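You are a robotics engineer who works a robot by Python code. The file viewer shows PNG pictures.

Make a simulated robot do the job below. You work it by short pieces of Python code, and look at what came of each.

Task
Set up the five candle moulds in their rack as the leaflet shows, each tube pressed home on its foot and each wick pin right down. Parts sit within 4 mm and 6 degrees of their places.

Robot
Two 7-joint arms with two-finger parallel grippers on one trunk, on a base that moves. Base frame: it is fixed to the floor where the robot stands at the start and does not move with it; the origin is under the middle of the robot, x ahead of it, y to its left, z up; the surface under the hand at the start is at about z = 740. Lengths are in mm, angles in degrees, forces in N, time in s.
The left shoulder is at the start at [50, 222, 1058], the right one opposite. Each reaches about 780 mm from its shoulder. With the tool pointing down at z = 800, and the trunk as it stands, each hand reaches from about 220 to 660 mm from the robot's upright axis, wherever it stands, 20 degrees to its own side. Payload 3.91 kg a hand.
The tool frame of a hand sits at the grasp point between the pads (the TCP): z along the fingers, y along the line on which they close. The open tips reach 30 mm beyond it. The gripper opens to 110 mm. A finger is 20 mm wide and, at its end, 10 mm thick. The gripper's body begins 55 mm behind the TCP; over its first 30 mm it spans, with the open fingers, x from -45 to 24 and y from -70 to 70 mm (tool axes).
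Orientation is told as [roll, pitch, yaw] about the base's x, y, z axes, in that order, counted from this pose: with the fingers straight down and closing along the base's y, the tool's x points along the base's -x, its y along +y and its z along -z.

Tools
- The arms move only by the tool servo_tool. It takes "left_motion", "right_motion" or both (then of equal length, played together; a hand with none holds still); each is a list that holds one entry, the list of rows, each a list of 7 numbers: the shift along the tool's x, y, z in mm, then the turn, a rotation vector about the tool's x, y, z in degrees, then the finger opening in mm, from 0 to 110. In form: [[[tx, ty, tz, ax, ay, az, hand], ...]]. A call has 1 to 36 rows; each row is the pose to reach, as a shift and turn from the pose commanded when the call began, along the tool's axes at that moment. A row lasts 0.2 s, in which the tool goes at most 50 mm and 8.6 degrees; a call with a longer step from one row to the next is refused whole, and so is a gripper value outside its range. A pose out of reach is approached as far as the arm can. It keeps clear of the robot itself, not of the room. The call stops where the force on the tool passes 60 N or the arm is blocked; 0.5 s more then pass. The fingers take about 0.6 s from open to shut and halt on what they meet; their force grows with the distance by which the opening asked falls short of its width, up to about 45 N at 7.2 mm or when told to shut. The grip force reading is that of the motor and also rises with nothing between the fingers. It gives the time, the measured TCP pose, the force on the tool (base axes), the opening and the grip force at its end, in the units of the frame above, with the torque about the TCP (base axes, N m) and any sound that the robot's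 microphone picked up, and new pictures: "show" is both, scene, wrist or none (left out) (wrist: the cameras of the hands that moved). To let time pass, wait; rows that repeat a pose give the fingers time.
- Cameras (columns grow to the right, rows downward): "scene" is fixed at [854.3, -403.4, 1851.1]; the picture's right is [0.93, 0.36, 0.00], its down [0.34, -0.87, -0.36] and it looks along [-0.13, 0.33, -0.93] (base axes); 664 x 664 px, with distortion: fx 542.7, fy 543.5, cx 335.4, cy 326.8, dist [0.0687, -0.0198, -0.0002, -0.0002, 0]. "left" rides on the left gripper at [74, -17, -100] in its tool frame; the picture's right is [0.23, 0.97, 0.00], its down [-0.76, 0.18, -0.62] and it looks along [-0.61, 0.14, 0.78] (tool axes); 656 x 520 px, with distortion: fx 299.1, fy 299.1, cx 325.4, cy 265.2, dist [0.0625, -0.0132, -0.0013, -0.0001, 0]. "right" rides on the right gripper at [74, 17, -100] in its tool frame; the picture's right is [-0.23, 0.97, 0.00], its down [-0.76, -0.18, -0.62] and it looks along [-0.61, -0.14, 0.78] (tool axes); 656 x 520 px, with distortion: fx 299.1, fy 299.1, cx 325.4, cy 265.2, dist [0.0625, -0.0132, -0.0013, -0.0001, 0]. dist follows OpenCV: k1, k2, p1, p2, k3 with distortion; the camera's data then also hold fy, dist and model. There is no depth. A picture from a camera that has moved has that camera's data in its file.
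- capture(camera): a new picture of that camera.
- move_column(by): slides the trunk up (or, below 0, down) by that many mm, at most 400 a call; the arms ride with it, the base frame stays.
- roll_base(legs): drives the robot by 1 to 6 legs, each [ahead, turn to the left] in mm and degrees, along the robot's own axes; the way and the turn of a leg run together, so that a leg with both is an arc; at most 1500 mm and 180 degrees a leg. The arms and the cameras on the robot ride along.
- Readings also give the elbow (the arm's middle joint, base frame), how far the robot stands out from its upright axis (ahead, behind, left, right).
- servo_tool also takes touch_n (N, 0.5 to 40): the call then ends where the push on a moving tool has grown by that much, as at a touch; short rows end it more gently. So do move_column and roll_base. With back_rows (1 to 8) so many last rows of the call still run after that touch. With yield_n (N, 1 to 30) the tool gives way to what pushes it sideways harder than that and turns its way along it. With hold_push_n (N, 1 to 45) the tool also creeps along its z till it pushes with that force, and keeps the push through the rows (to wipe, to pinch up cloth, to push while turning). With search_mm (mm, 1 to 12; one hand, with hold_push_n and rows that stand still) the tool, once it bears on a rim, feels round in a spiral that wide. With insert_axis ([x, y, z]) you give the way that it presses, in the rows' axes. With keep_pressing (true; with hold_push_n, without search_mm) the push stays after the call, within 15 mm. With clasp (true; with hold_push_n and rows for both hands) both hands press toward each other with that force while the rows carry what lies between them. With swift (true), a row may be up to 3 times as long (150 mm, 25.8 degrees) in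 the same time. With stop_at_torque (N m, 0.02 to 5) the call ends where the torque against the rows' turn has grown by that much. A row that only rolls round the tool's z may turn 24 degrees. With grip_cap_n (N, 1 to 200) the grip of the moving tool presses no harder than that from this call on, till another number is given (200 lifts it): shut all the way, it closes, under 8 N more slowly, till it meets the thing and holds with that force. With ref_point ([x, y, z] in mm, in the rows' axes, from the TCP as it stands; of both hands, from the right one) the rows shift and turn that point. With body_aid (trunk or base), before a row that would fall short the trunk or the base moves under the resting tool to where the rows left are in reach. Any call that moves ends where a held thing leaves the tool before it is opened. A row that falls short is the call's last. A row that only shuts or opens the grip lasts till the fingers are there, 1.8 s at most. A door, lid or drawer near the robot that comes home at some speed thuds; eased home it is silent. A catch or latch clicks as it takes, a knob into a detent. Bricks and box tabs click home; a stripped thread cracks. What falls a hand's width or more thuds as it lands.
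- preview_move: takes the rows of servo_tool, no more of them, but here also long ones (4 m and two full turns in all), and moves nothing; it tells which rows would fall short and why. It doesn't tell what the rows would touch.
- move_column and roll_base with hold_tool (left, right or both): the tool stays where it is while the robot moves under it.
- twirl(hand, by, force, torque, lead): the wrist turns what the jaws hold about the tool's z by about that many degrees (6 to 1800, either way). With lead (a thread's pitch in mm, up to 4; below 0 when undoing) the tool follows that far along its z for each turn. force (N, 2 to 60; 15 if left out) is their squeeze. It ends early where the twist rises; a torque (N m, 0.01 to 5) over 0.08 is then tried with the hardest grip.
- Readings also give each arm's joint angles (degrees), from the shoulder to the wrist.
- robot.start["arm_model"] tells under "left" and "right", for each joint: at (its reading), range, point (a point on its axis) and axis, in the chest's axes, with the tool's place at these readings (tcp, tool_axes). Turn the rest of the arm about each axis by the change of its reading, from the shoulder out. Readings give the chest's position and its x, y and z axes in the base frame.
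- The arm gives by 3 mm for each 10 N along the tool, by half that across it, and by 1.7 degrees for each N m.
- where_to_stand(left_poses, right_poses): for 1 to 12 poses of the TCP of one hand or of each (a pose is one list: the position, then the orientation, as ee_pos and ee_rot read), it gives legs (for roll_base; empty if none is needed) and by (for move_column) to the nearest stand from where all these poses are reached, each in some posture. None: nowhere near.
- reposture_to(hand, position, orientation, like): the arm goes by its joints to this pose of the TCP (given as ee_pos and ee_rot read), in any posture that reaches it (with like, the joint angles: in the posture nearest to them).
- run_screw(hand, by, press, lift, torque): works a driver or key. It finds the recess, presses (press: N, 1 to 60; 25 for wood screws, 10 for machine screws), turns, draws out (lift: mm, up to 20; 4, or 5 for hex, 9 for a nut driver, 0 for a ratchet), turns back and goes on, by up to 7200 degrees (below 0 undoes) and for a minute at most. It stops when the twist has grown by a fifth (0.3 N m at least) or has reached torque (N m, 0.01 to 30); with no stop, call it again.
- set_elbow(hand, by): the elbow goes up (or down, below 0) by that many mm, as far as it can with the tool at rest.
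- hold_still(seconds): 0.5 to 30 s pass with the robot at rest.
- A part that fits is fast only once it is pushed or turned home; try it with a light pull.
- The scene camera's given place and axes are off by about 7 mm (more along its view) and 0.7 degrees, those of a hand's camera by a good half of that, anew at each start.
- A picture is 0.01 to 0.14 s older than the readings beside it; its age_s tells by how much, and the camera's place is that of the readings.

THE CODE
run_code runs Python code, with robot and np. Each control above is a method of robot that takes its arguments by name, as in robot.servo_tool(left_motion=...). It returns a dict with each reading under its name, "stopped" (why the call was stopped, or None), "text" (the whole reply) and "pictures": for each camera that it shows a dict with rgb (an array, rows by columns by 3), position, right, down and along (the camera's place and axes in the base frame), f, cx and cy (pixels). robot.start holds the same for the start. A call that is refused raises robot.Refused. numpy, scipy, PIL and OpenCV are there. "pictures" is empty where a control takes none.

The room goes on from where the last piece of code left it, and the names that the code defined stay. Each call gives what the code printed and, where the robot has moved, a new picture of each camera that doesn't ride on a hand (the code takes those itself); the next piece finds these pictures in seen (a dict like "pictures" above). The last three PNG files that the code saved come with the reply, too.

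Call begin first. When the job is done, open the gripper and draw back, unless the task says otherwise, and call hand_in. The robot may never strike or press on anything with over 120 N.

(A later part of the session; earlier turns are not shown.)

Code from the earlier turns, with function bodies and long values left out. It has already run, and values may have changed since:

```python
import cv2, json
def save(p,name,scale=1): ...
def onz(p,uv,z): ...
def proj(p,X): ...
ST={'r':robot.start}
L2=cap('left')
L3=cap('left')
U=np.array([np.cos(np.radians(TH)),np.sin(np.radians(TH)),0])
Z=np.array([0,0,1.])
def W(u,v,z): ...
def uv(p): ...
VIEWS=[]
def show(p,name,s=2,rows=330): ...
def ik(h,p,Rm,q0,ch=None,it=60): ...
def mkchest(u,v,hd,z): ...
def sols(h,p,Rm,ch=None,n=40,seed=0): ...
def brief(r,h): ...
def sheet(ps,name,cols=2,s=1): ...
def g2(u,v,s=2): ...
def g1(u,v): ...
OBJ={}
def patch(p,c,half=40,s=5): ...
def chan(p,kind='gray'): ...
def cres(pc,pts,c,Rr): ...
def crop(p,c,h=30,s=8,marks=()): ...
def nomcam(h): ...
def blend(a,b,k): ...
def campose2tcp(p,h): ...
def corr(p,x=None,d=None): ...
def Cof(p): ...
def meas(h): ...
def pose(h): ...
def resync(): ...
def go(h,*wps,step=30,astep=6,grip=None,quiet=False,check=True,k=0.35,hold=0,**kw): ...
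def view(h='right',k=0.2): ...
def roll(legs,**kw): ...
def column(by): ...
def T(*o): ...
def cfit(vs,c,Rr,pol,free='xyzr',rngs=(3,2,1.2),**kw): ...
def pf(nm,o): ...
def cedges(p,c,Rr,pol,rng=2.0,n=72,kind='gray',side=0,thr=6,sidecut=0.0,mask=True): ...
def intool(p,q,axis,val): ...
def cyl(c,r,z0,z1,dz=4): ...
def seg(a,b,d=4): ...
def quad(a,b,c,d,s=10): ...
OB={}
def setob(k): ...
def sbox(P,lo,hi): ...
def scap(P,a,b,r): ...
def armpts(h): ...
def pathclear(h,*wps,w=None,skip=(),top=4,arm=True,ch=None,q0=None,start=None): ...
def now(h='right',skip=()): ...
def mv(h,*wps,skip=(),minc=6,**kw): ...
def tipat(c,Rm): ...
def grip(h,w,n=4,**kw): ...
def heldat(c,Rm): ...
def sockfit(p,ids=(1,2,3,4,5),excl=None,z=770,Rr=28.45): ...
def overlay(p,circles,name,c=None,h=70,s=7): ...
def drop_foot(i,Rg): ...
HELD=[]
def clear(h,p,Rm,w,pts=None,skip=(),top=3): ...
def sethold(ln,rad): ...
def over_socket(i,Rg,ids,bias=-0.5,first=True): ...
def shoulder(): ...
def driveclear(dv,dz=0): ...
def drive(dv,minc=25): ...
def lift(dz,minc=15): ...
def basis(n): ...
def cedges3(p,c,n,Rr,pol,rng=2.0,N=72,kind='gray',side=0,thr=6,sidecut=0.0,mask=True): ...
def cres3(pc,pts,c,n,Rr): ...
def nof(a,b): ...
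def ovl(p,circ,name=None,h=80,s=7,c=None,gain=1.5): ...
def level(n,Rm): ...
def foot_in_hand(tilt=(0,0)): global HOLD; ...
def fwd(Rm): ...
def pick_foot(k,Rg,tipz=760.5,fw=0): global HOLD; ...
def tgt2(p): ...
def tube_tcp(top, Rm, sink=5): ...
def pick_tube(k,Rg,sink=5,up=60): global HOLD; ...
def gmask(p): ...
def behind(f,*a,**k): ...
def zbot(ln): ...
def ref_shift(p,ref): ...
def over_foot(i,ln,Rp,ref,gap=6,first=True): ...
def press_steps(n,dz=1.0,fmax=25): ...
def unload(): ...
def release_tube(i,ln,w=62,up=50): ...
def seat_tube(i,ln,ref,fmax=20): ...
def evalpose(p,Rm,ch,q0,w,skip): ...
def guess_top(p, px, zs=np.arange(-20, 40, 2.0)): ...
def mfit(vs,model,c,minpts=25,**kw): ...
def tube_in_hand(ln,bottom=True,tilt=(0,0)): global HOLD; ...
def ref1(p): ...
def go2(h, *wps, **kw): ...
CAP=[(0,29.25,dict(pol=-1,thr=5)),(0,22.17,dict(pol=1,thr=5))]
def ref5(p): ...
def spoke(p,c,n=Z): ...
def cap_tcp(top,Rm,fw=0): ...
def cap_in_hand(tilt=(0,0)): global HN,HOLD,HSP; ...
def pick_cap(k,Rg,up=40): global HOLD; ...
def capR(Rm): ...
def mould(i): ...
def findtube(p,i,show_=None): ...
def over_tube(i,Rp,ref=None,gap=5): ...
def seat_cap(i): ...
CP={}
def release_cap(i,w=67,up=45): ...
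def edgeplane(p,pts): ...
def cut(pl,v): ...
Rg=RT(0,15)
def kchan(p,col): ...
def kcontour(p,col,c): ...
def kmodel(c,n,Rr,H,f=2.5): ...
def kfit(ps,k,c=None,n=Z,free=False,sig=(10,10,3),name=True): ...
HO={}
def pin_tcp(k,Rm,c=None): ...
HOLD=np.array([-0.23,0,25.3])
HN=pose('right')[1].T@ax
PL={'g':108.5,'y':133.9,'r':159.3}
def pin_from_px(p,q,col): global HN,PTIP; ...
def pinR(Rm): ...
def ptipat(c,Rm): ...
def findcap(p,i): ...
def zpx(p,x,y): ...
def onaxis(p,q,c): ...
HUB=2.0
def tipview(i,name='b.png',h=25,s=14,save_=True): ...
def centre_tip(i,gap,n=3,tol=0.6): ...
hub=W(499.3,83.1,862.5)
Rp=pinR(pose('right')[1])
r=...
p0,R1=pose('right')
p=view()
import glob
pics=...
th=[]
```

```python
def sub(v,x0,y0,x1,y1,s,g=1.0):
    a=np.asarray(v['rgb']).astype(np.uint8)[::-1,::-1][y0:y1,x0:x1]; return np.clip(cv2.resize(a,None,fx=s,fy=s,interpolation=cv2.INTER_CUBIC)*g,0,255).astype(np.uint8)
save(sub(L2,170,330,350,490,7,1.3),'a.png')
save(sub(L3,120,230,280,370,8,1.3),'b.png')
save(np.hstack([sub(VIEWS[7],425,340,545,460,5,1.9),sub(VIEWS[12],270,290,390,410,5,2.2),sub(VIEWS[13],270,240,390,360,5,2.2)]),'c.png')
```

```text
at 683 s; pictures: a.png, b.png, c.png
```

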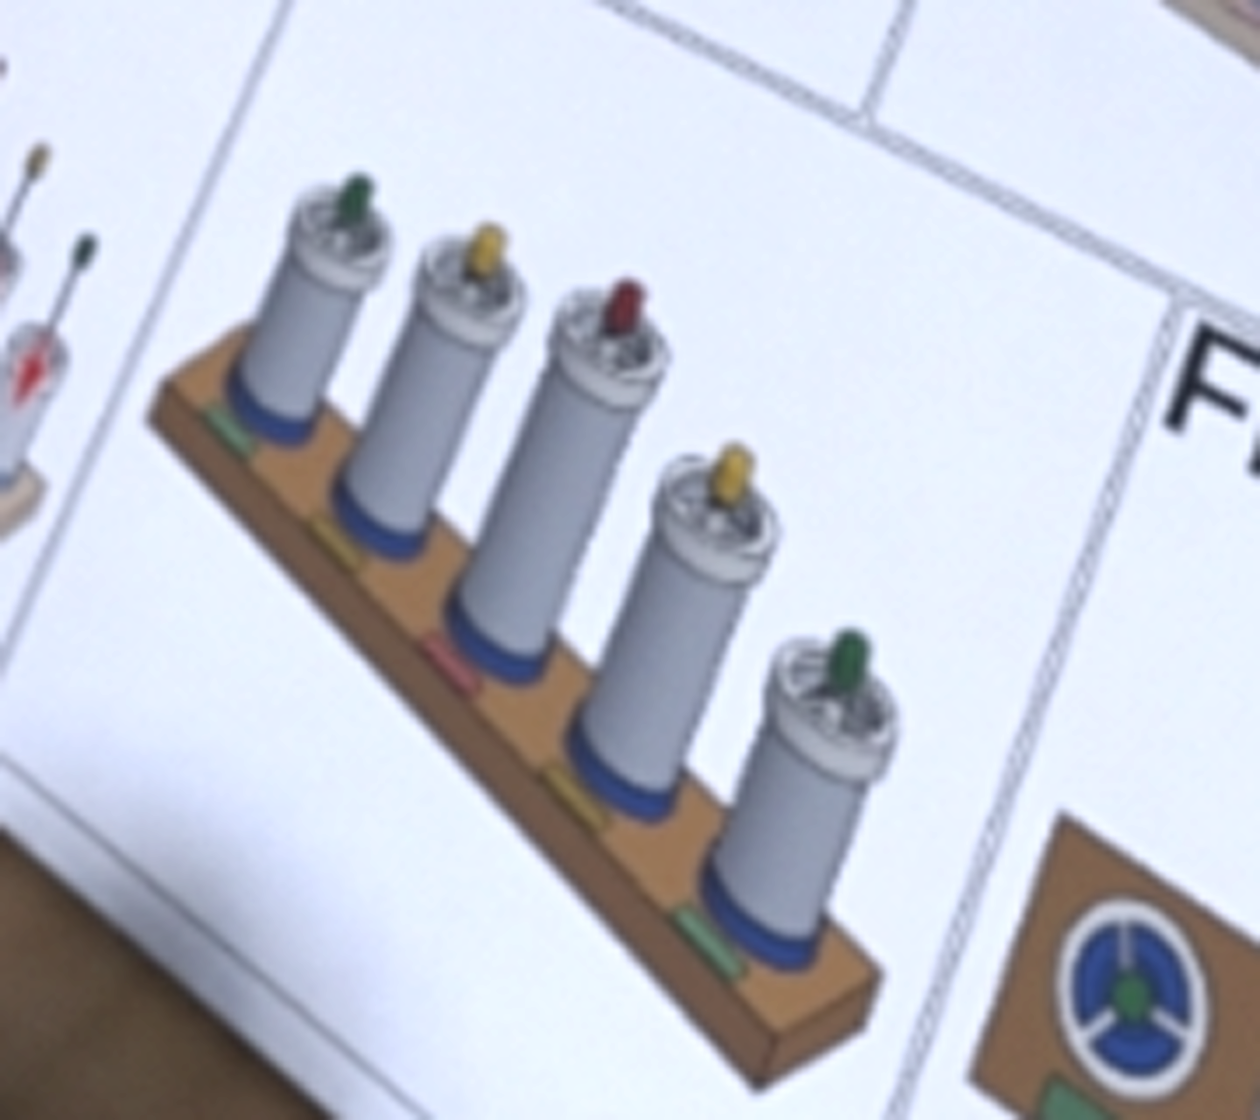

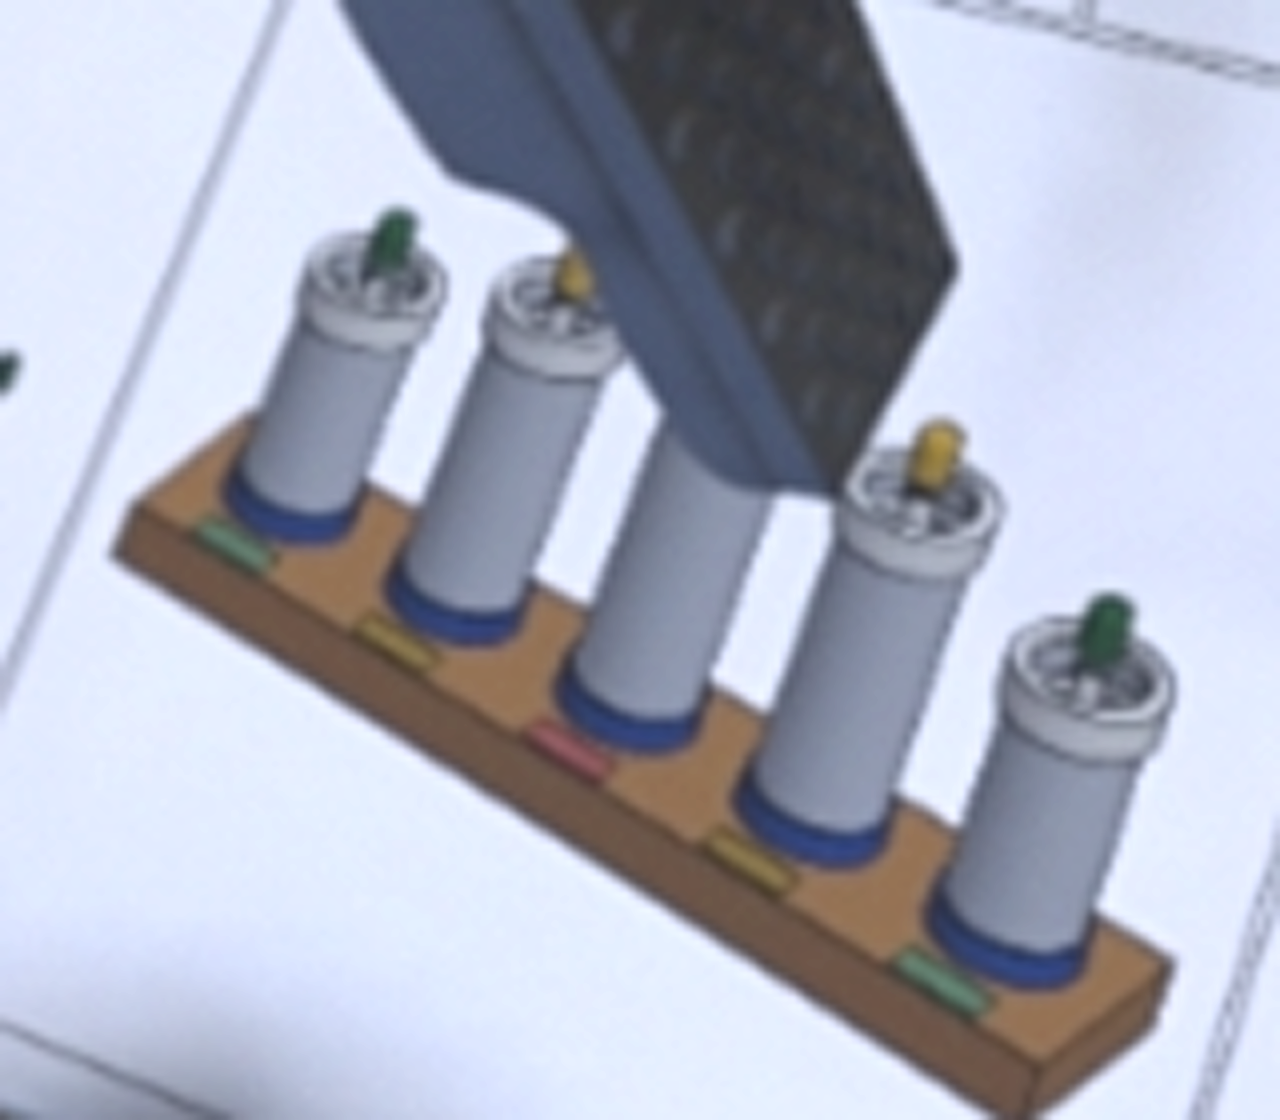

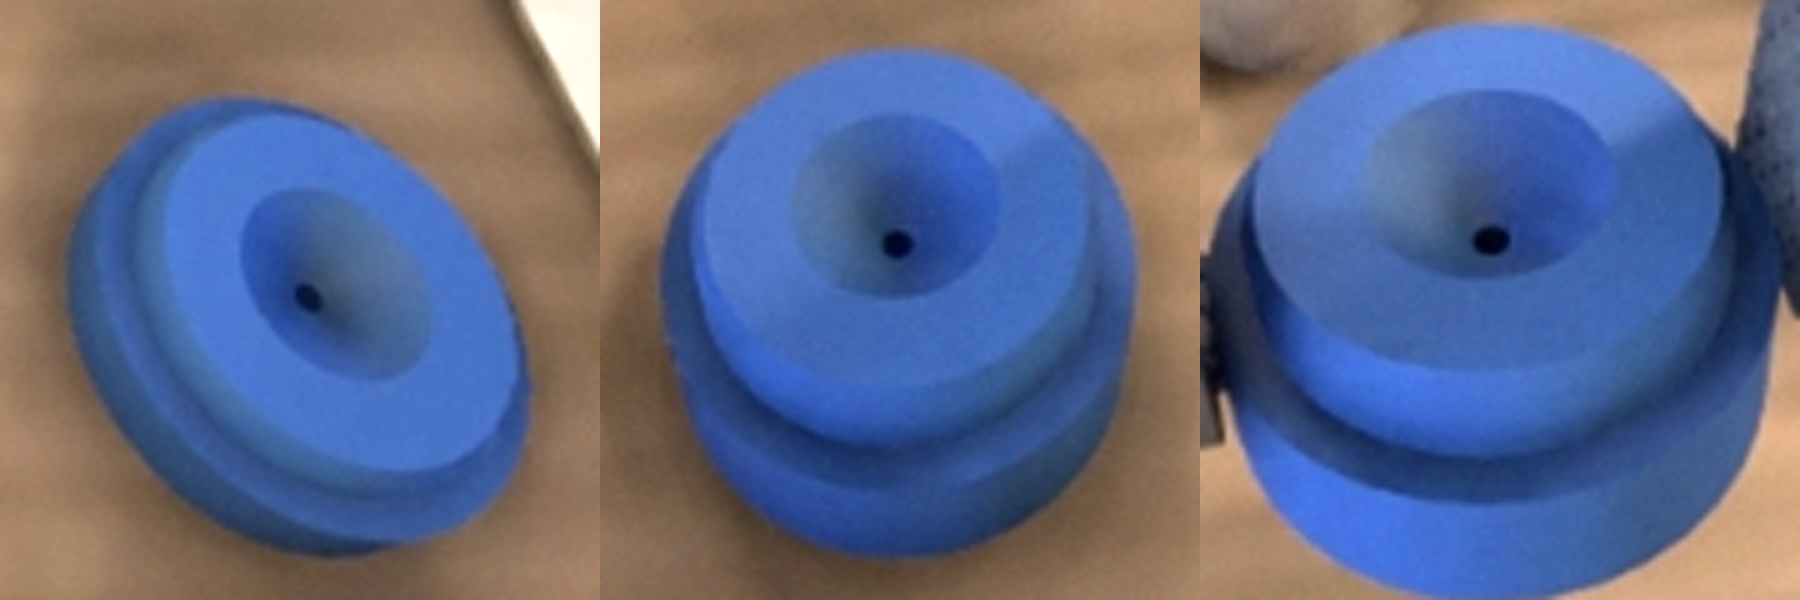

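```python
b0=W(560,111,751); up=W(0,-156,267); up/=np.linalg.norm(up); nb=np.cross(U,up)
def rect(v,u0,u1,h0,h1,s):
    uu,hh=np.meshgrid(np.arange(u1,u0,-1/s),np.arange(h1,h0,-1/s)); P=b0+(uu-560)[...,None]*U+hh[...,None]*up
    q=proj(v,P.reshape(-1,3)).reshape(*uu.shape,2).astype(np.float32)
    return np.clip(cv2.remap(np.asarray(v['rgb']).astype(np.uint8),q[...,0],q[...,1],cv2.INTER_LANCZOS4)*1.2,0,255).astype(np.uint8)
save(np.vstack([rect(v,560,990,0,150,3) for v in (L2,L3)]),'a.png')
```

```text
at 683 s; pictures: a.png
```

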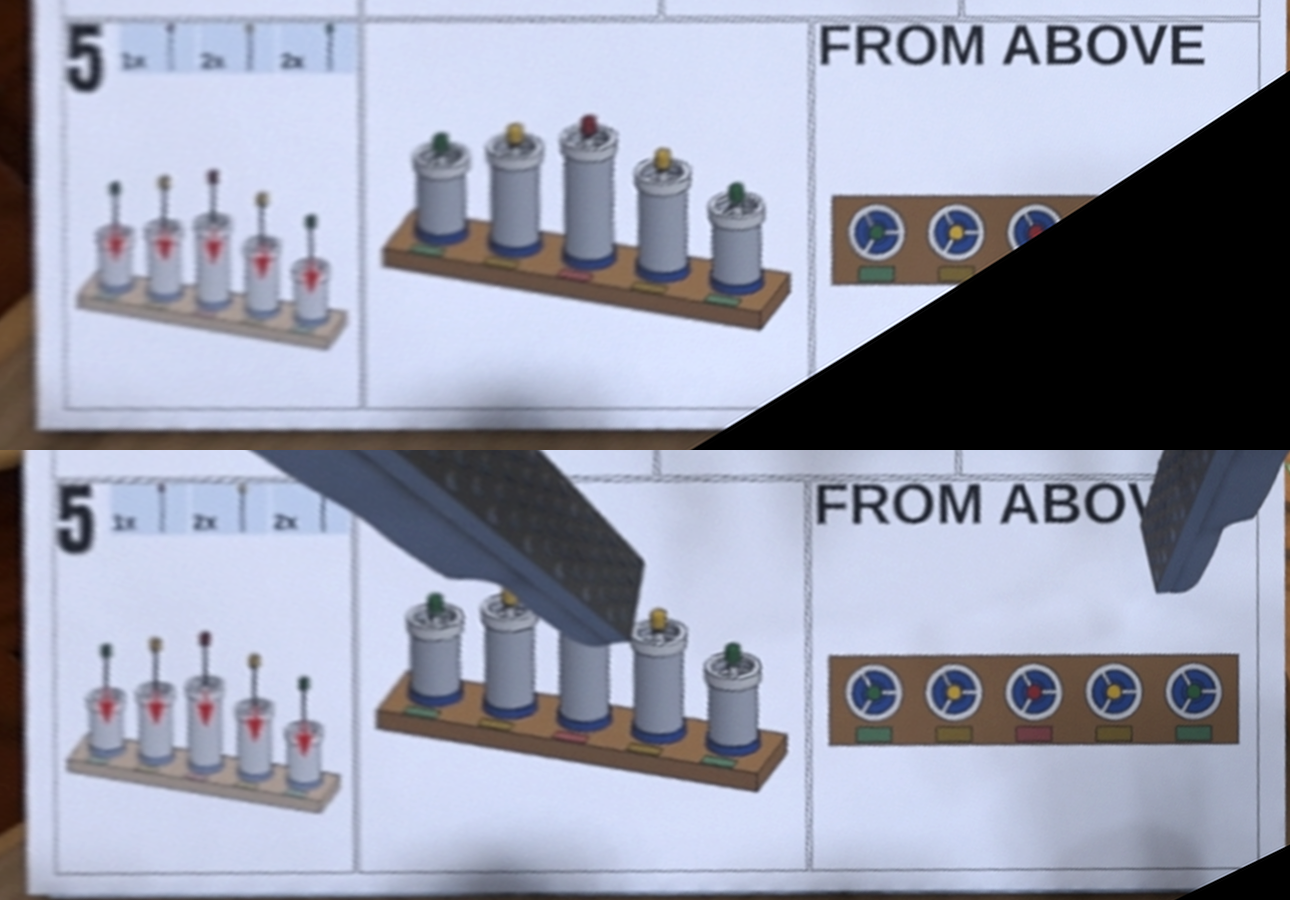

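```python
save(np.hstack([rect(L2,730,785,46,106,15),rect(L3,731,786,43,103,15)]),'a.png')
```

```text
at 683 s; pictures: a.png
```

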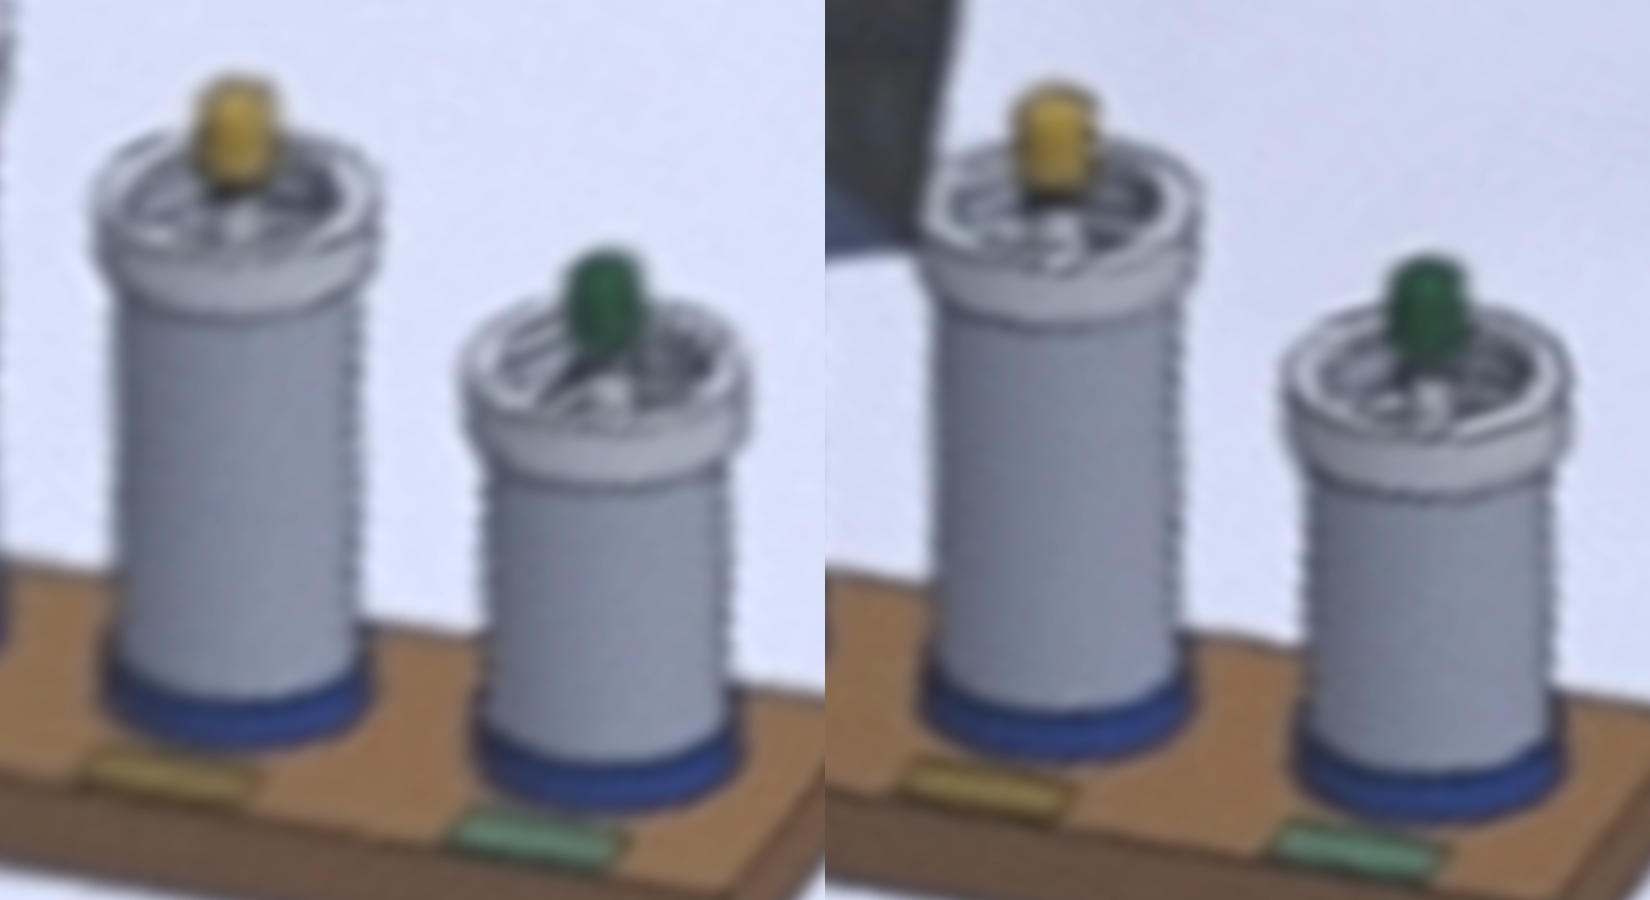

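```python
press_steps(8,1.5,16)
unload()
grip('right',30,n=3); HELD.clear()
p0,R1=pose('right'); 
p=view(); show(p,'a.png')
go('right',(p0+[0,0,35],R1),step=10,quiet=True)
pa=view(); cc=mfit([pa],CAP,CP[1],sig=(5,5,2,3,3),name='cap')[0]; print(spoke(pa,cc))
show(pa,'b.png')
kc=kfit([pa],'Pg1',c=cc+Z*15,sig=(.3,.3,10)); print('knob rel cap',uv(kc-cc))
```

```text
0 z 901.4 F [-0.1 -0.9  4.4] None []
1 z 901.3 F [-0.7 -0.5  7.6] None []
2 z 901.3 F [ 0.6 -0.1  9.8] None []
3 z 901.2 F [-0.1 -0.2 12.6] None []
4 z 901.2 F [-0.  -0.7 15.5] None []
5 z 899.3 F [-0.5 -1.1 17.9] None []
unload F [ 0.4 -0.1  6.9]
unload F [-0.3 -0.4  4.2]
unload F [-0.7  1.6  3. ]
right t 690.9 uvz [492.81  83.99 900.3 ] rot [0.5, -16.8, 9.2] F [ 0.2  0.5 -0.6] T [0.0, 0.0, 0.0] w 29.5 gf 0.1 elb [ 519. -188. 1140.] q [  70.   47.  -82.   67. -116.   85.  -67.] stop: None
cap top [501.    83.44 861.03] lean u,v [0.03 0.1 ] res 0.19 [51, 64]
29.087100124970227
Pg1 [500.49  83.29 875.19] [] res 0.33
knob rel cap [-0.51 -0.16 14.15]
at 692 s; pictures: scene, a.png, b.png
```

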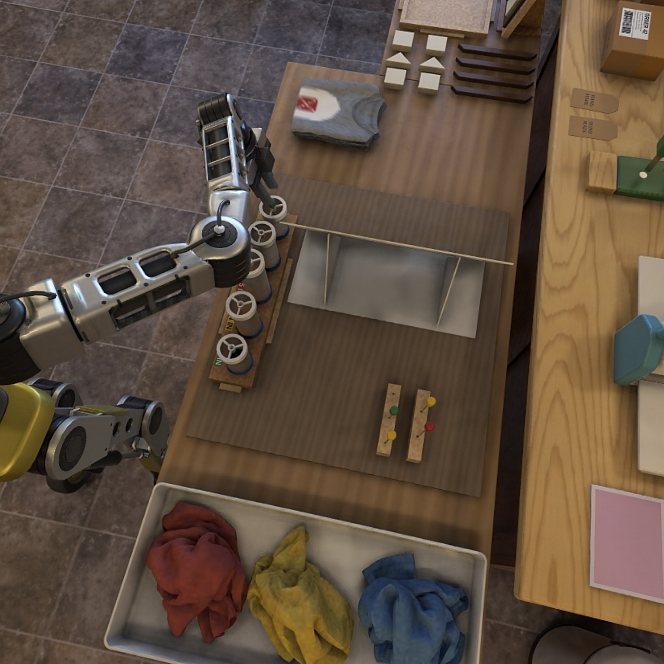

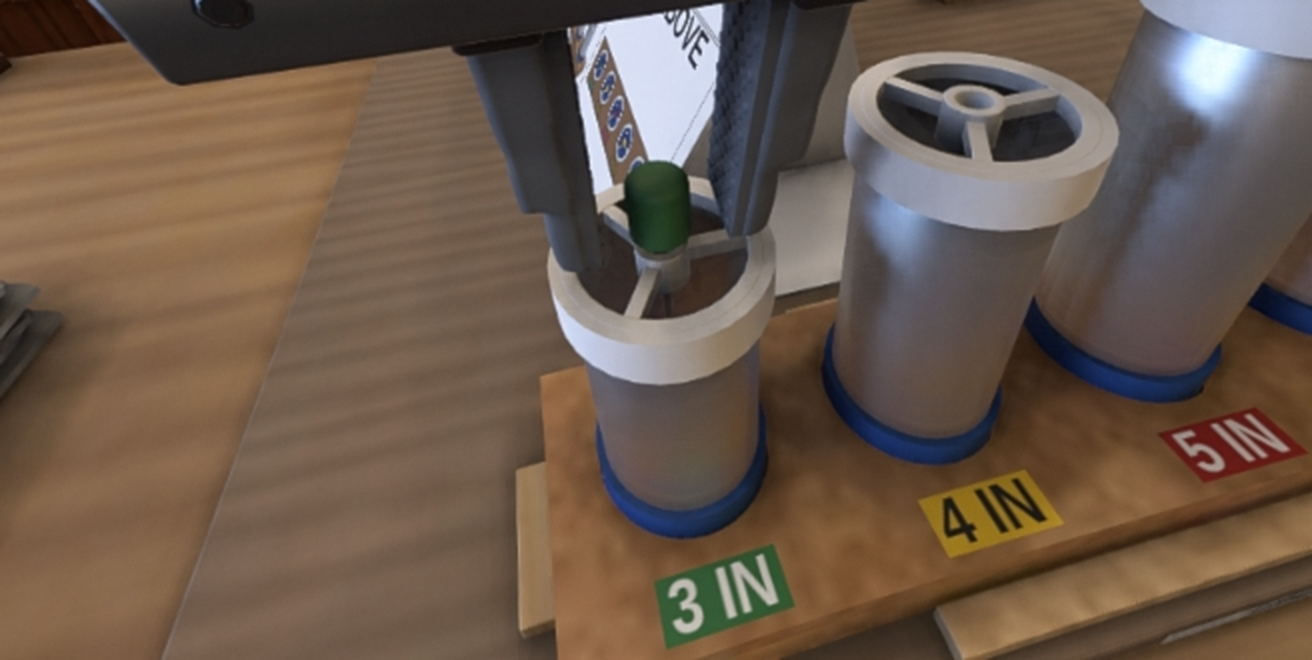

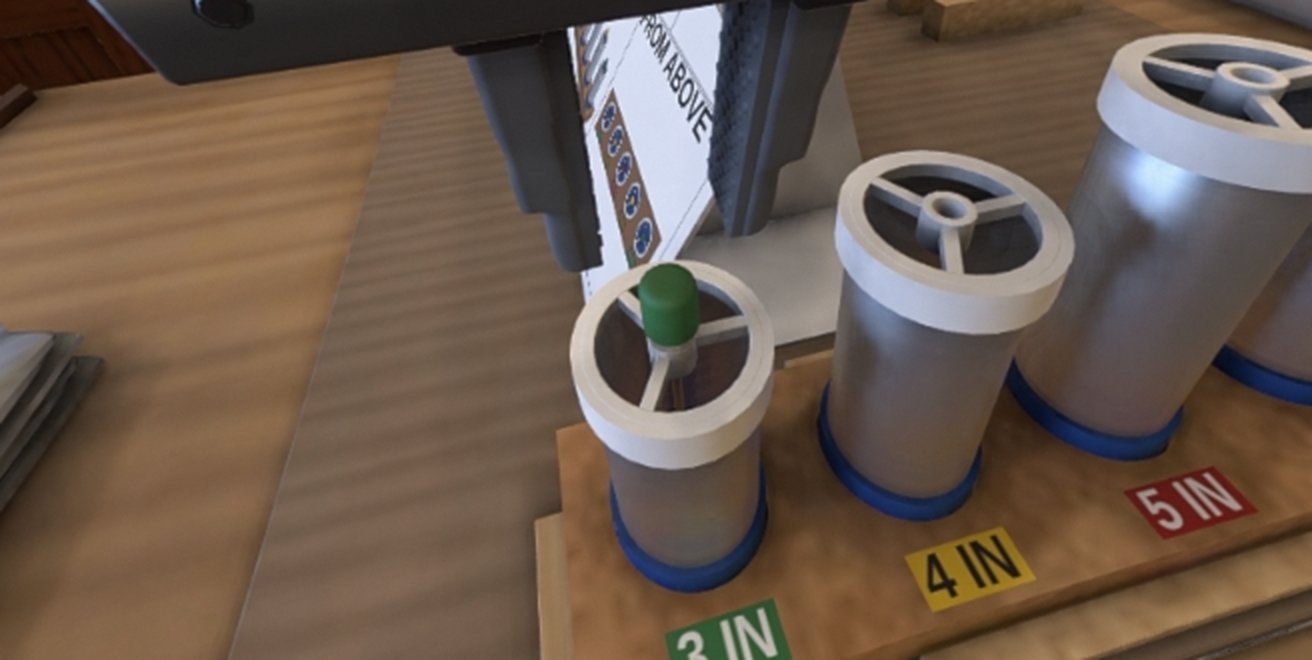

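```python
OBJ['Ps1']=kc; OB['Ps1']=cyl(kc,8.5,kc[2]-10,kc[2]+10)
def hover_pin(k,route=()):
    HO.setdefault(k,np.r_[(OBJ[k]+W(-3.3,2.4,0))[:2],783.5])
    wps=list(route)+[(pin_tcp(k,Rg)+W(-20,45,70),Rg)]
    go2('right',*wps,grip=32,quiet=True); pa=view()
    mv('right',(pin_tcp(k,Rg)+[0,0,45],Rg),(pin_tcp(k,Rg)+[0,0,22],Rg),step=15,touch_n=4,skip=(k,),quiet=True)
    p=view(); kfit([pa,p],k); c=kfit([p],k,sig=(10,10,.05)); show(p,'a.png')
    p['cc']=np.round(proj(corr(p),HO[k])[0]).astype(int); p['ch']=(25,14); ovl(p,[(HO[k],Z,2.2,(255,0,0))],'b.png',h=25,s=14,gain=1.3); return p,c
k='Py2'; OBJ[k][2]=883.2
route=[(W(485,75,1000),Rg),(W(480,-100,1020),Rg),(W(540,-200,1020),Rg)]
p,c=hover_pin(k,route)
```

```text
clear [(33, 'Ps1', 'tip', '1/47'), (40, 'Ws2', 'tip', '1/47'), (47, 'Ts2', 'tip', '1/47'), (56, 'Ws1', 'tip', '1/47')]  ('elb', array([ 614., -426., 1221.]))
clear [(18, 'Pr', 'finger', '6/6'), (19, 'Pr', 'tip', '5/6'), (54, 'Pg2', 'tip', '6/6'), (63, 'Py1', 'finger', '6/6')]  ('elb', array([ 614., -427., 1217.]))
Py2 [ 891.76 -276.26  884.57] [] res 0.43
Py2 [ 892.65 -276.38  883.2 ] [] res 0.38
at 701 s; pictures: scene, a.png, b.png
```

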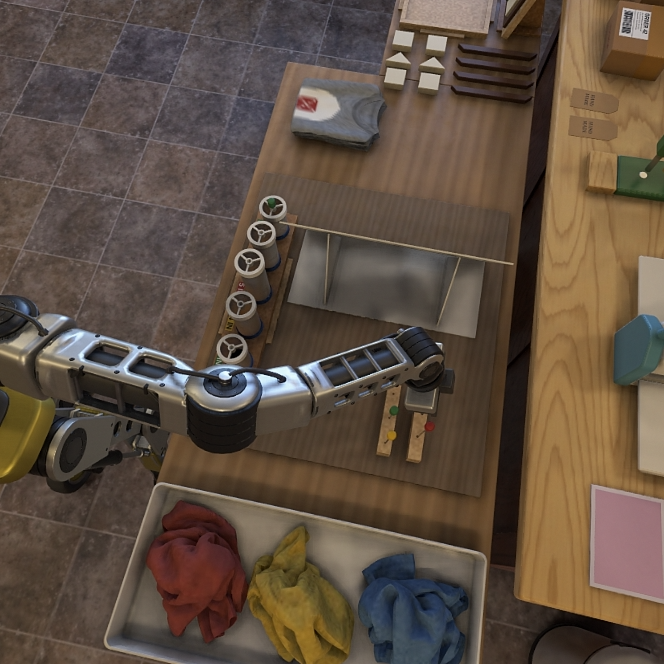

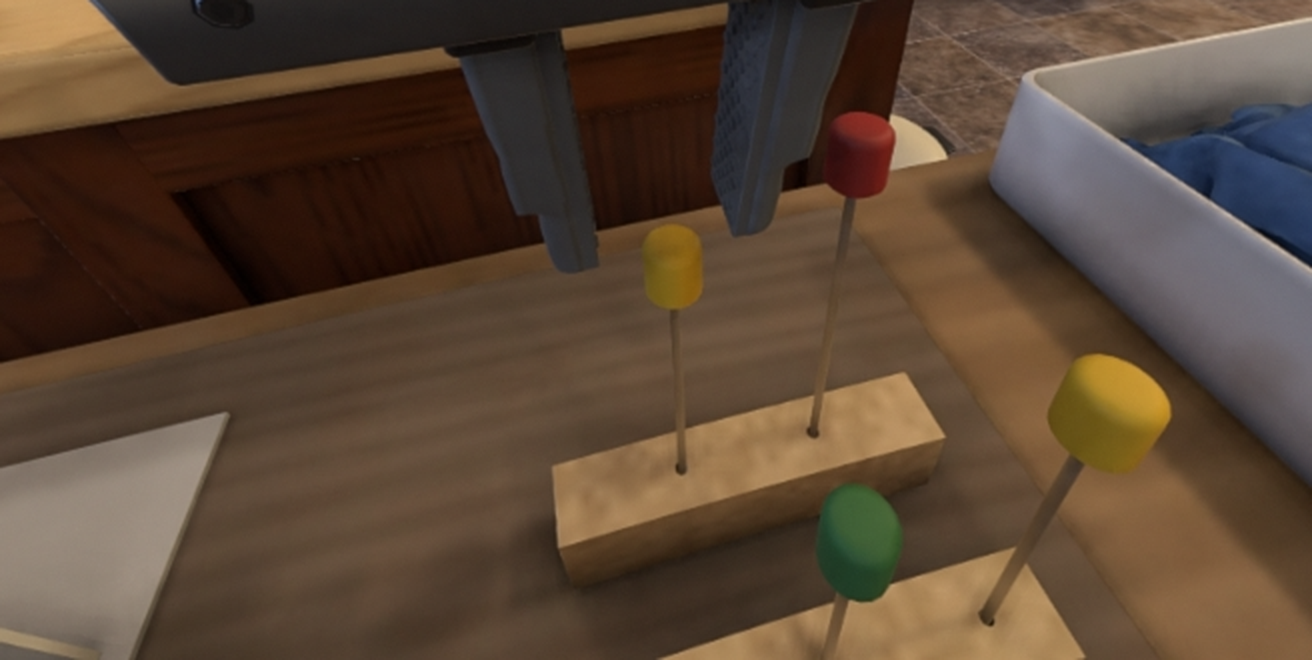

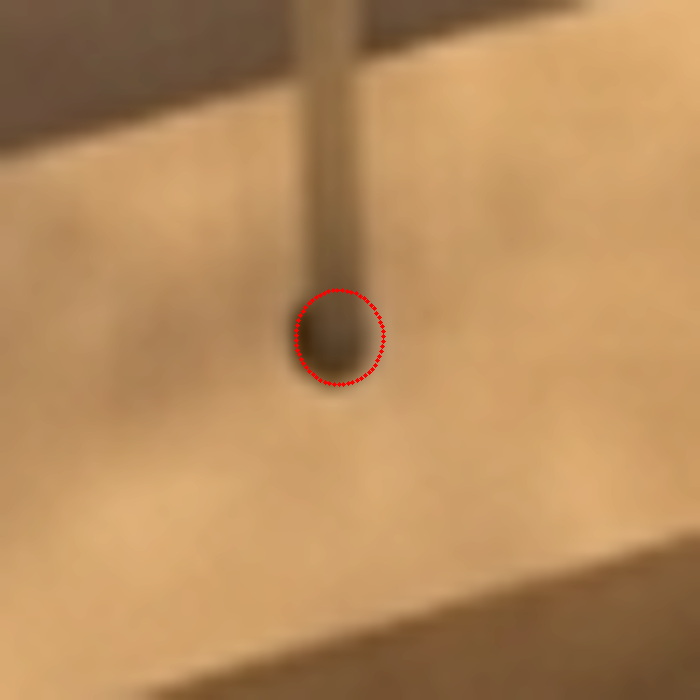

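```python
def pick_pin(k):
    global HOLD,HN,PTIP
    mv('right',(pin_tcp(k,Rg),Rg),step=5,touch_n=4,skip=(k,))
    p=view(); c=kfit([p],k,sig=(10,10,.05)); kt=p['R'].T@(c-p['tcp']); ht=p['R'].T@(HO[k]+np.r_[(c-OBJ[k])[:2],0]-p['tcp']); print('knob in tool',np.round(kt,1),'hole',np.round(ht,1))
    assert abs(kt[0])<3.5 and 22<kt[2]<28.5
    if abs(ht[1])>0.9: go('right',(p['tcp']+p['R'][:,1]*ht[1]*0.8,p['R']),quiet=True)
    r=grip('right',0,grip_cap_n=8,n=2); assert 13<r['right_width']<16.5
    r=grip('right',0,grip_cap_n=25,n=2)
    HOLD=np.array([kt[0],0,kt[2]]); p0,R0_=pose('right'); ax=c-(p['tcp']+p['R']@ht); ax-=(ax@R0_[:,1])*R0_[:,1]; ax/=np.linalg.norm(ax); print('axis',uv(ax*100))
    HN=R0_.T@ax; PTIP=HOLD-HN*PL[k[1]]; OB.pop(k)
    for d in (20,46):
        r=go('right',(p0+ax*d,R0_),step=3,touch_n=5); assert not r['stopped']
    p=view(); show(p,'a.png'); t=p['tcp']+p['R']@(PTIP+1.2*HN)
    p['cc']=np.round(proj(corr(p),t)[0]).astype(int); p['ch']=(25,14); ovl(p,[(t,Z,0.2,(255,0,0))],'b.png',h=25,s=14,gain=1.3); return p
HO[k]=onz(corr(p),zpx(p,329,341),783.5); OBJ[k]=c; print(uv(HO[k]))
HO['Pr']=onz(corr(p),g2(813,432),783.5); print(uv(HO['Pr'])); kfit([p,VIEWS[-2]],'Pr')
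p=pick_pin(k)
```

```text
[ 888.63 -272.65  783.5 ]
[ 888.95 -322.49  783.5 ]
Pr [ 894.5  -326.81  907.23] [] res 2.02
clear [(14, 'Pr', 'finger', '1/2'), (19, 'Pr', 'tip', '1/2'), (45, 'Pg2', 'tip', '2/2'), (45, 'Pr', 'body', '2/2')]  ('elb', array([ 615., -415., 1211.]))
right t 702.3 uvz [ 884.93 -271.99  907.5 ] rot [-0.1, -15.1, 9.7] F [-0.7  0.7  0.1] T [0.03, 0.02, 0.03] w 31.5 gf 0.1 elb [ 615. -418. 1214.] q [  63.   98. -102.   52.  -73.   52. -137.] stop: None
Py2 [ 893.24 -277.39  883.21] [] res 1.03
knob in tool [-1.1 -5.1 26.2] hole [ 28.7  -1.3 121.4]
right t 704.6 uvz [ 884.52 -274.45  908.5 ] rot [-0.2, -14.8, 9.8] F [0.1 0.3 0. ] T [-0.02, 0.01, 0.0] w 14.7 gf 10.0 elb [ 615. -415. 1212.] q [  63.   98. -102.   51.  -72.   52. -138.] stop: None
right t 705.2 uvz [ 884.42 -274.44  908.5 ] rot [-0.2, -14.8, 9.8] F [-1.1  0.2  0.2] T [0.0, -0.01, 0.02] w 14.6 gf 26.6 elb [ 613. -415. 1212.] q [  63.   98. -102.   51.  -72.   52. -138.] stop: None
axis [ 4.02  0.22 99.92]
right t 707.0 uvz [ 885.03 -273.22  928.7 ] rot [-0.2, -14.8, 9.8] F [ 0.7 -0.6 -1. ] T [-0.01, 0.0, 0.0] w 14.6 gf 26.4 elb [ 614. -424. 1220.] q [  64.  100.  -98.   53.  -76.   56. -137.] stop: None
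right t 709.2 uvz [ 886.84 -273.93  953.9 ] rot [-0.2, -14.8, 9.8] F [-0.4 -0.5  0.4] T [-0.02, 0.01, 0.01] w 14.6 gf 26.4 elb [ 613. -433. 1225.] q [  64.  102.  -92.   54.  -80.   60. -137.] stop: None
at 709 s; pictures: scene, a.png, b.png
```

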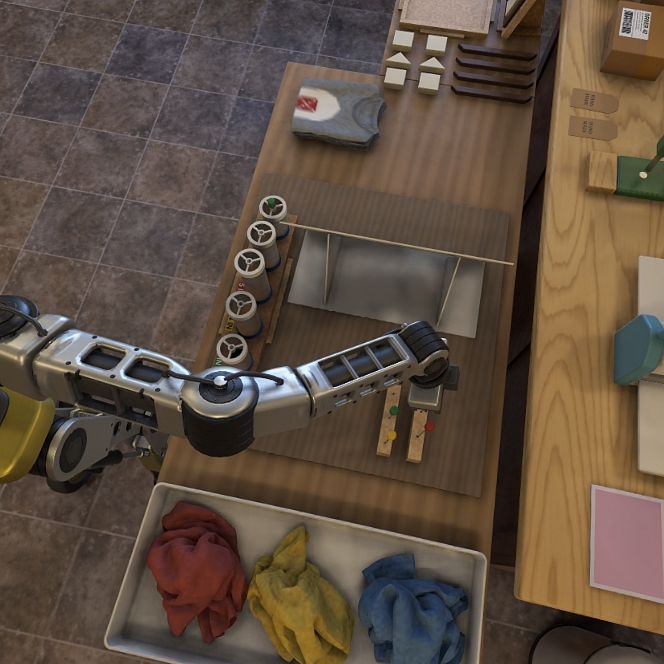

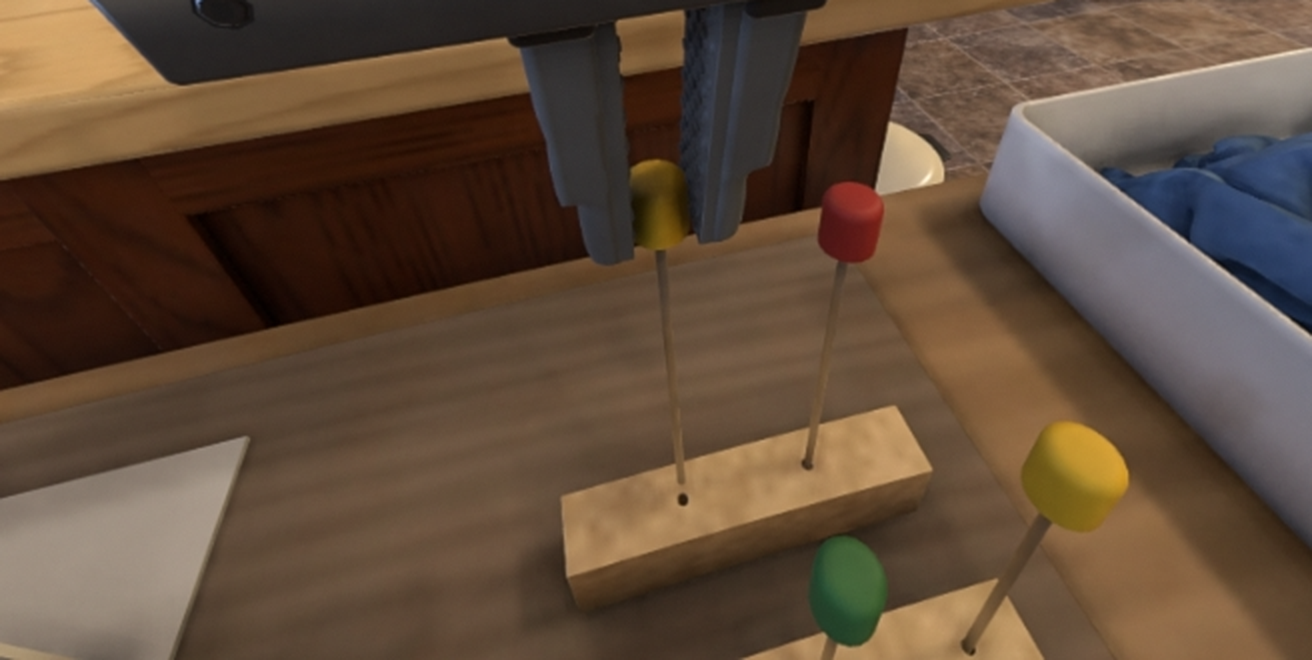

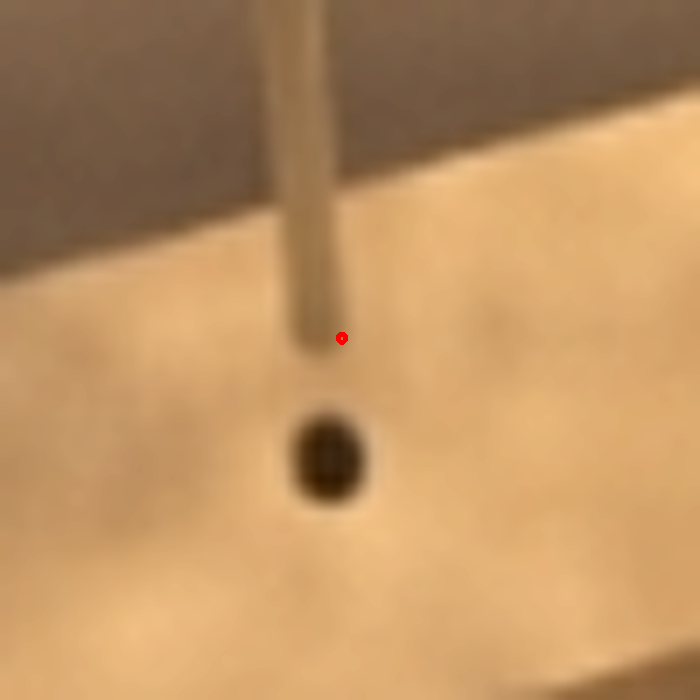

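```python
HOLD=np.array([-0.5,0,25.2]); pin_from_px(p,zpx(p,317,332),'y')
def carry_pin(i,via):
    Rp=pinR(Rg); p0=pose('right')[0]; ln=PL[k[1]]+25
    wps=[(p0+W(0,8,45),Rg)]+[(W(u,v,z+ln),Rp) for u,v,z in via]+[(ptipat(CP[i]+[0,0,30],Rp),Rp)]
    go2('right',*wps,step=25,quiet=True)
    p,cc=centre_tip(i,6,n=2,tol=1.0); show(p,'a.png'); return p,cc
p,cc=carry_pin(2,[(760,-220,900),(540,-170,950),(475,-100,950),(480,-20,945)])
```

```text
tip in tool [ 38.2   1.2 153.4] lean u,v [ 1.91 -0.36] tip [ 889.65 -272.93  796.05]
clear [(24, 'blk2', 'held', '1/46'), (33, 'Pr', 'tip', '1/46'), (37, 'Ws3', 'held', '41/46'), (41, 'Pr', 'held', '1/46')]  ('elb', array([ 576., -248., 1219.]))
cap 2 top [499.97   0.85 885.55] lean u,v [0.09 0.02] res 0.14 [62, 65]
tip-hub [ 0.87  0.16 28.4 ] lean [-0.05 -0.01]
cap 2 top [500.11   1.27 885.63] lean u,v [0.06 0.04] res 0.14 [61, 65]
tip-hub [0.19 0.21 6.84] lean [-0.05 -0.02]
at 717 s; pictures: scene, b.png, a.png
```

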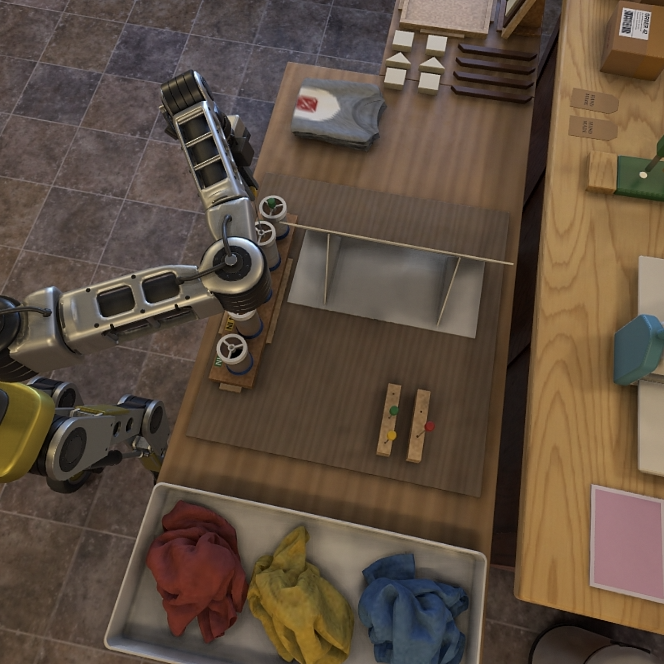

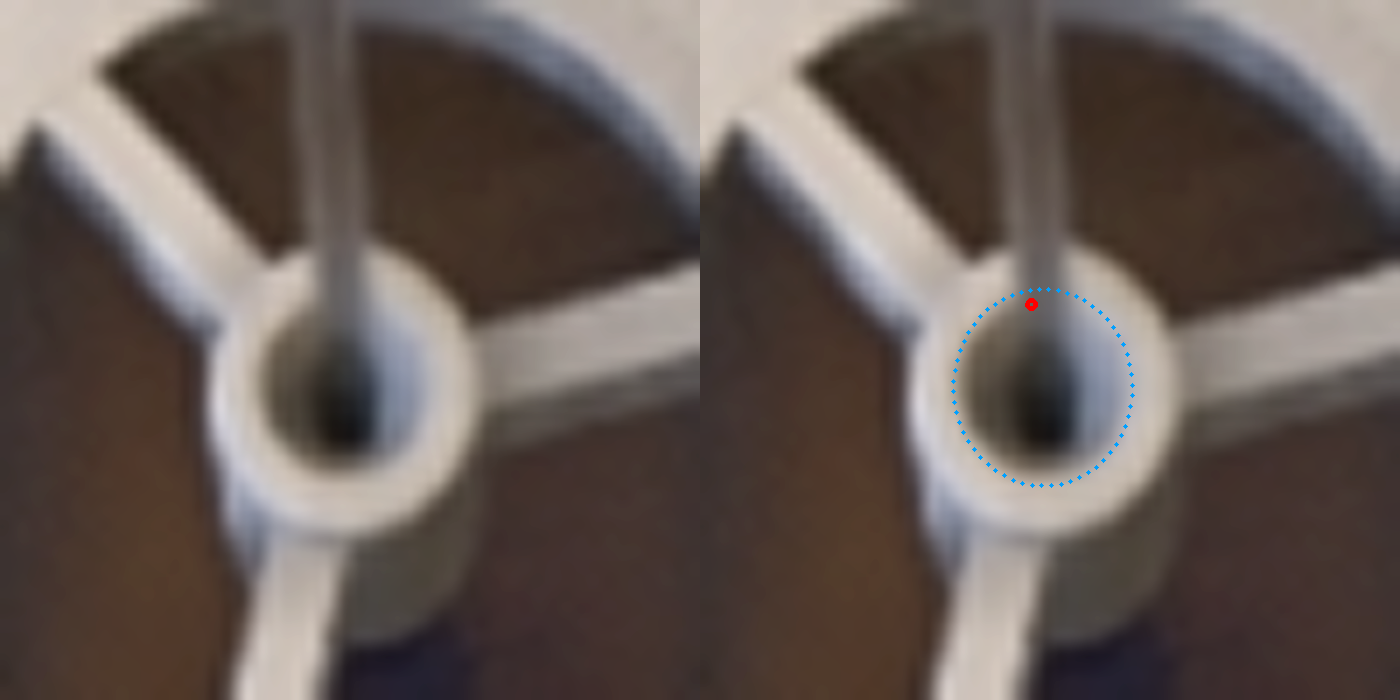

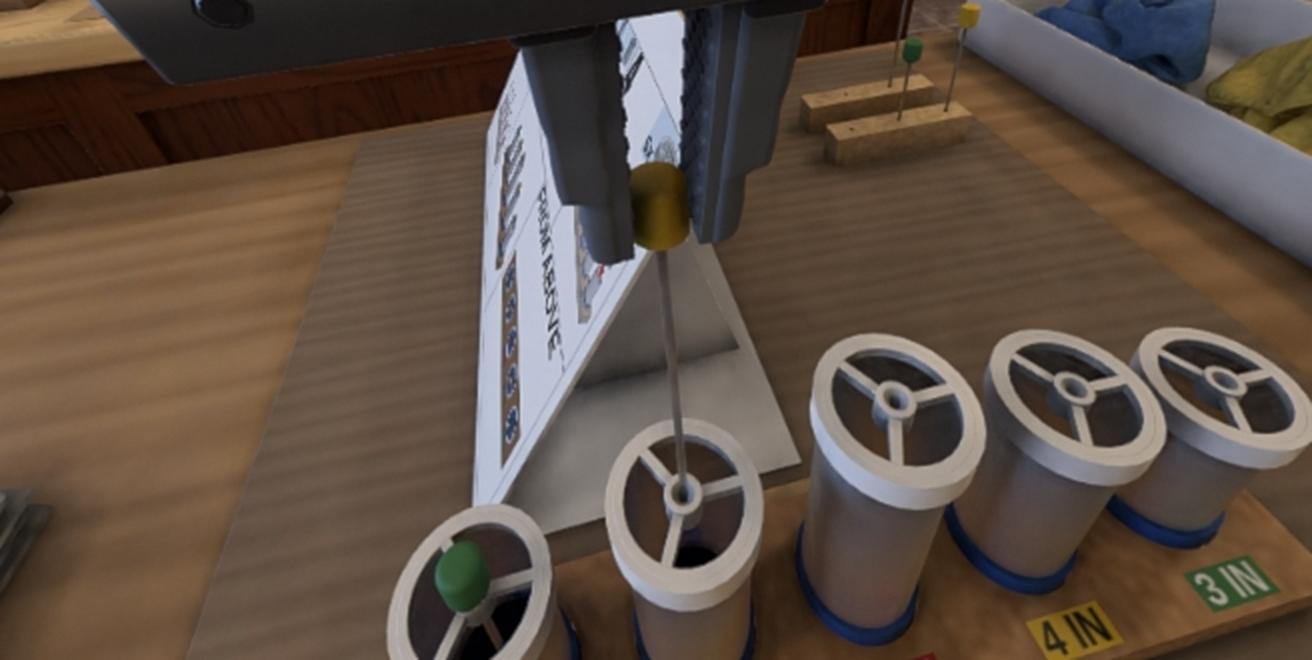

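```python
def feed_pin(i,hub):
    Rp=pinR(pose('right')[1]); Ln=PL[k[1]]
    r=go('right',(ptipat(hub-Z*22,Rp),Rp),step=2,touch_n=3); p,cc=tipview(i)
    if r['stopped']: show(p,'a.png'); return p
    r=go('right',(heldat(hub+Z*45+W(0.3,0,0),Rp),Rp),step=4,touch_n=4); p,cc=tipview(i)
    if r['stopped']: show(p,'a.png'); return p
    r=go('right',(heldat(np.r_[cc[:2]*.6+hub[:2]*.4,hub[2]+9],Rp),Rp),step=2,touch_n=4); p=view(); show(p,'a.png')
    print('knob above cap rim',uv(p['tcp']+p['R']@HOLD-(cc-Z*HUB))); return p
def release_pin(i):
    unload(); grip('right',30,n=3); HELD.clear(); p0,R1=pose('right')
    go('right',(p0+[0,0,35],R1),step=10,quiet=True)
    pa=view(); cc=mfit([pa],CAP,CP[i],sig=(5,5,2,3,3),name='cap')[0]; print('spoke',spoke(pa,cc)); show(pa,'b.png')
    kc=kfit([pa],k,c=cc+Z*15,sig=(.3,.3,10)); print('knob rel cap',uv(kc-cc))
    OBJ['Ps%d'%i]=kc; OB['Ps%d'%i]=cyl(kc,8.5,kc[2]-10,kc[2]+10)
p=feed_pin(2,cc+W(0,0.3,0))
```

```text
right t 720.2 uvz [ 492.66    2.17 1022.6 ] rot [-0.5, -16.8, 9.8] F [-0.2 -0.3  0. ] T [0.0, 0.03, -0.02] w 14.3 gf 25.2 elb [ 579. -248. 1200.] q [  86.   64.  -85.   98. -106.  100.  -58.] stop: None
cap 2 top [501.37   1.26 885.94] lean u,v [0.02 0.06] res 0.17 [59, 65]
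tip-hub [ -0.93   0.4  -22.61] lean [ 0.01 -0.02]
right t 724.0 uvz [492.94   2.02 955.8 ] rot [-0.5, -17.0, 9.7] F [ 0.6 -0.6  0.7] T [-0.01, 0.02, -0.03] w 14.3 gf 25.4 elb [ 573. -249. 1180.] q [  78.   64.  -88.   96. -110.   92.  -57.] stop: None
cap 2 top [502.5   1.3 885.9] lean u,v [0.02 0.05] res 0.2 [42, 59]
tip-hub [ -1.6    0.41 -89.32] lean [-0.06 -0.03]
right t 727.9 uvz [492.2    1.84 928.2 ] rot [-0.4, -17.0, 9.8] F [-0.  -0.8  0.7] T [-0.01, 0.04, 0.0] w 14.4 gf 26.1 elb [ 572. -242. 1175.] q [  77.   62.  -91.   94. -111.   87.  -56.] stop: stopped in row 17 (right hand): the force on the tool changed by as much as was asked; the commanded pose now lies on the row's line, as far along as the tool got
knob above cap rim [-1.91  0.43 18.22]
at 728 s; pictures: scene, b.png, a.png
```

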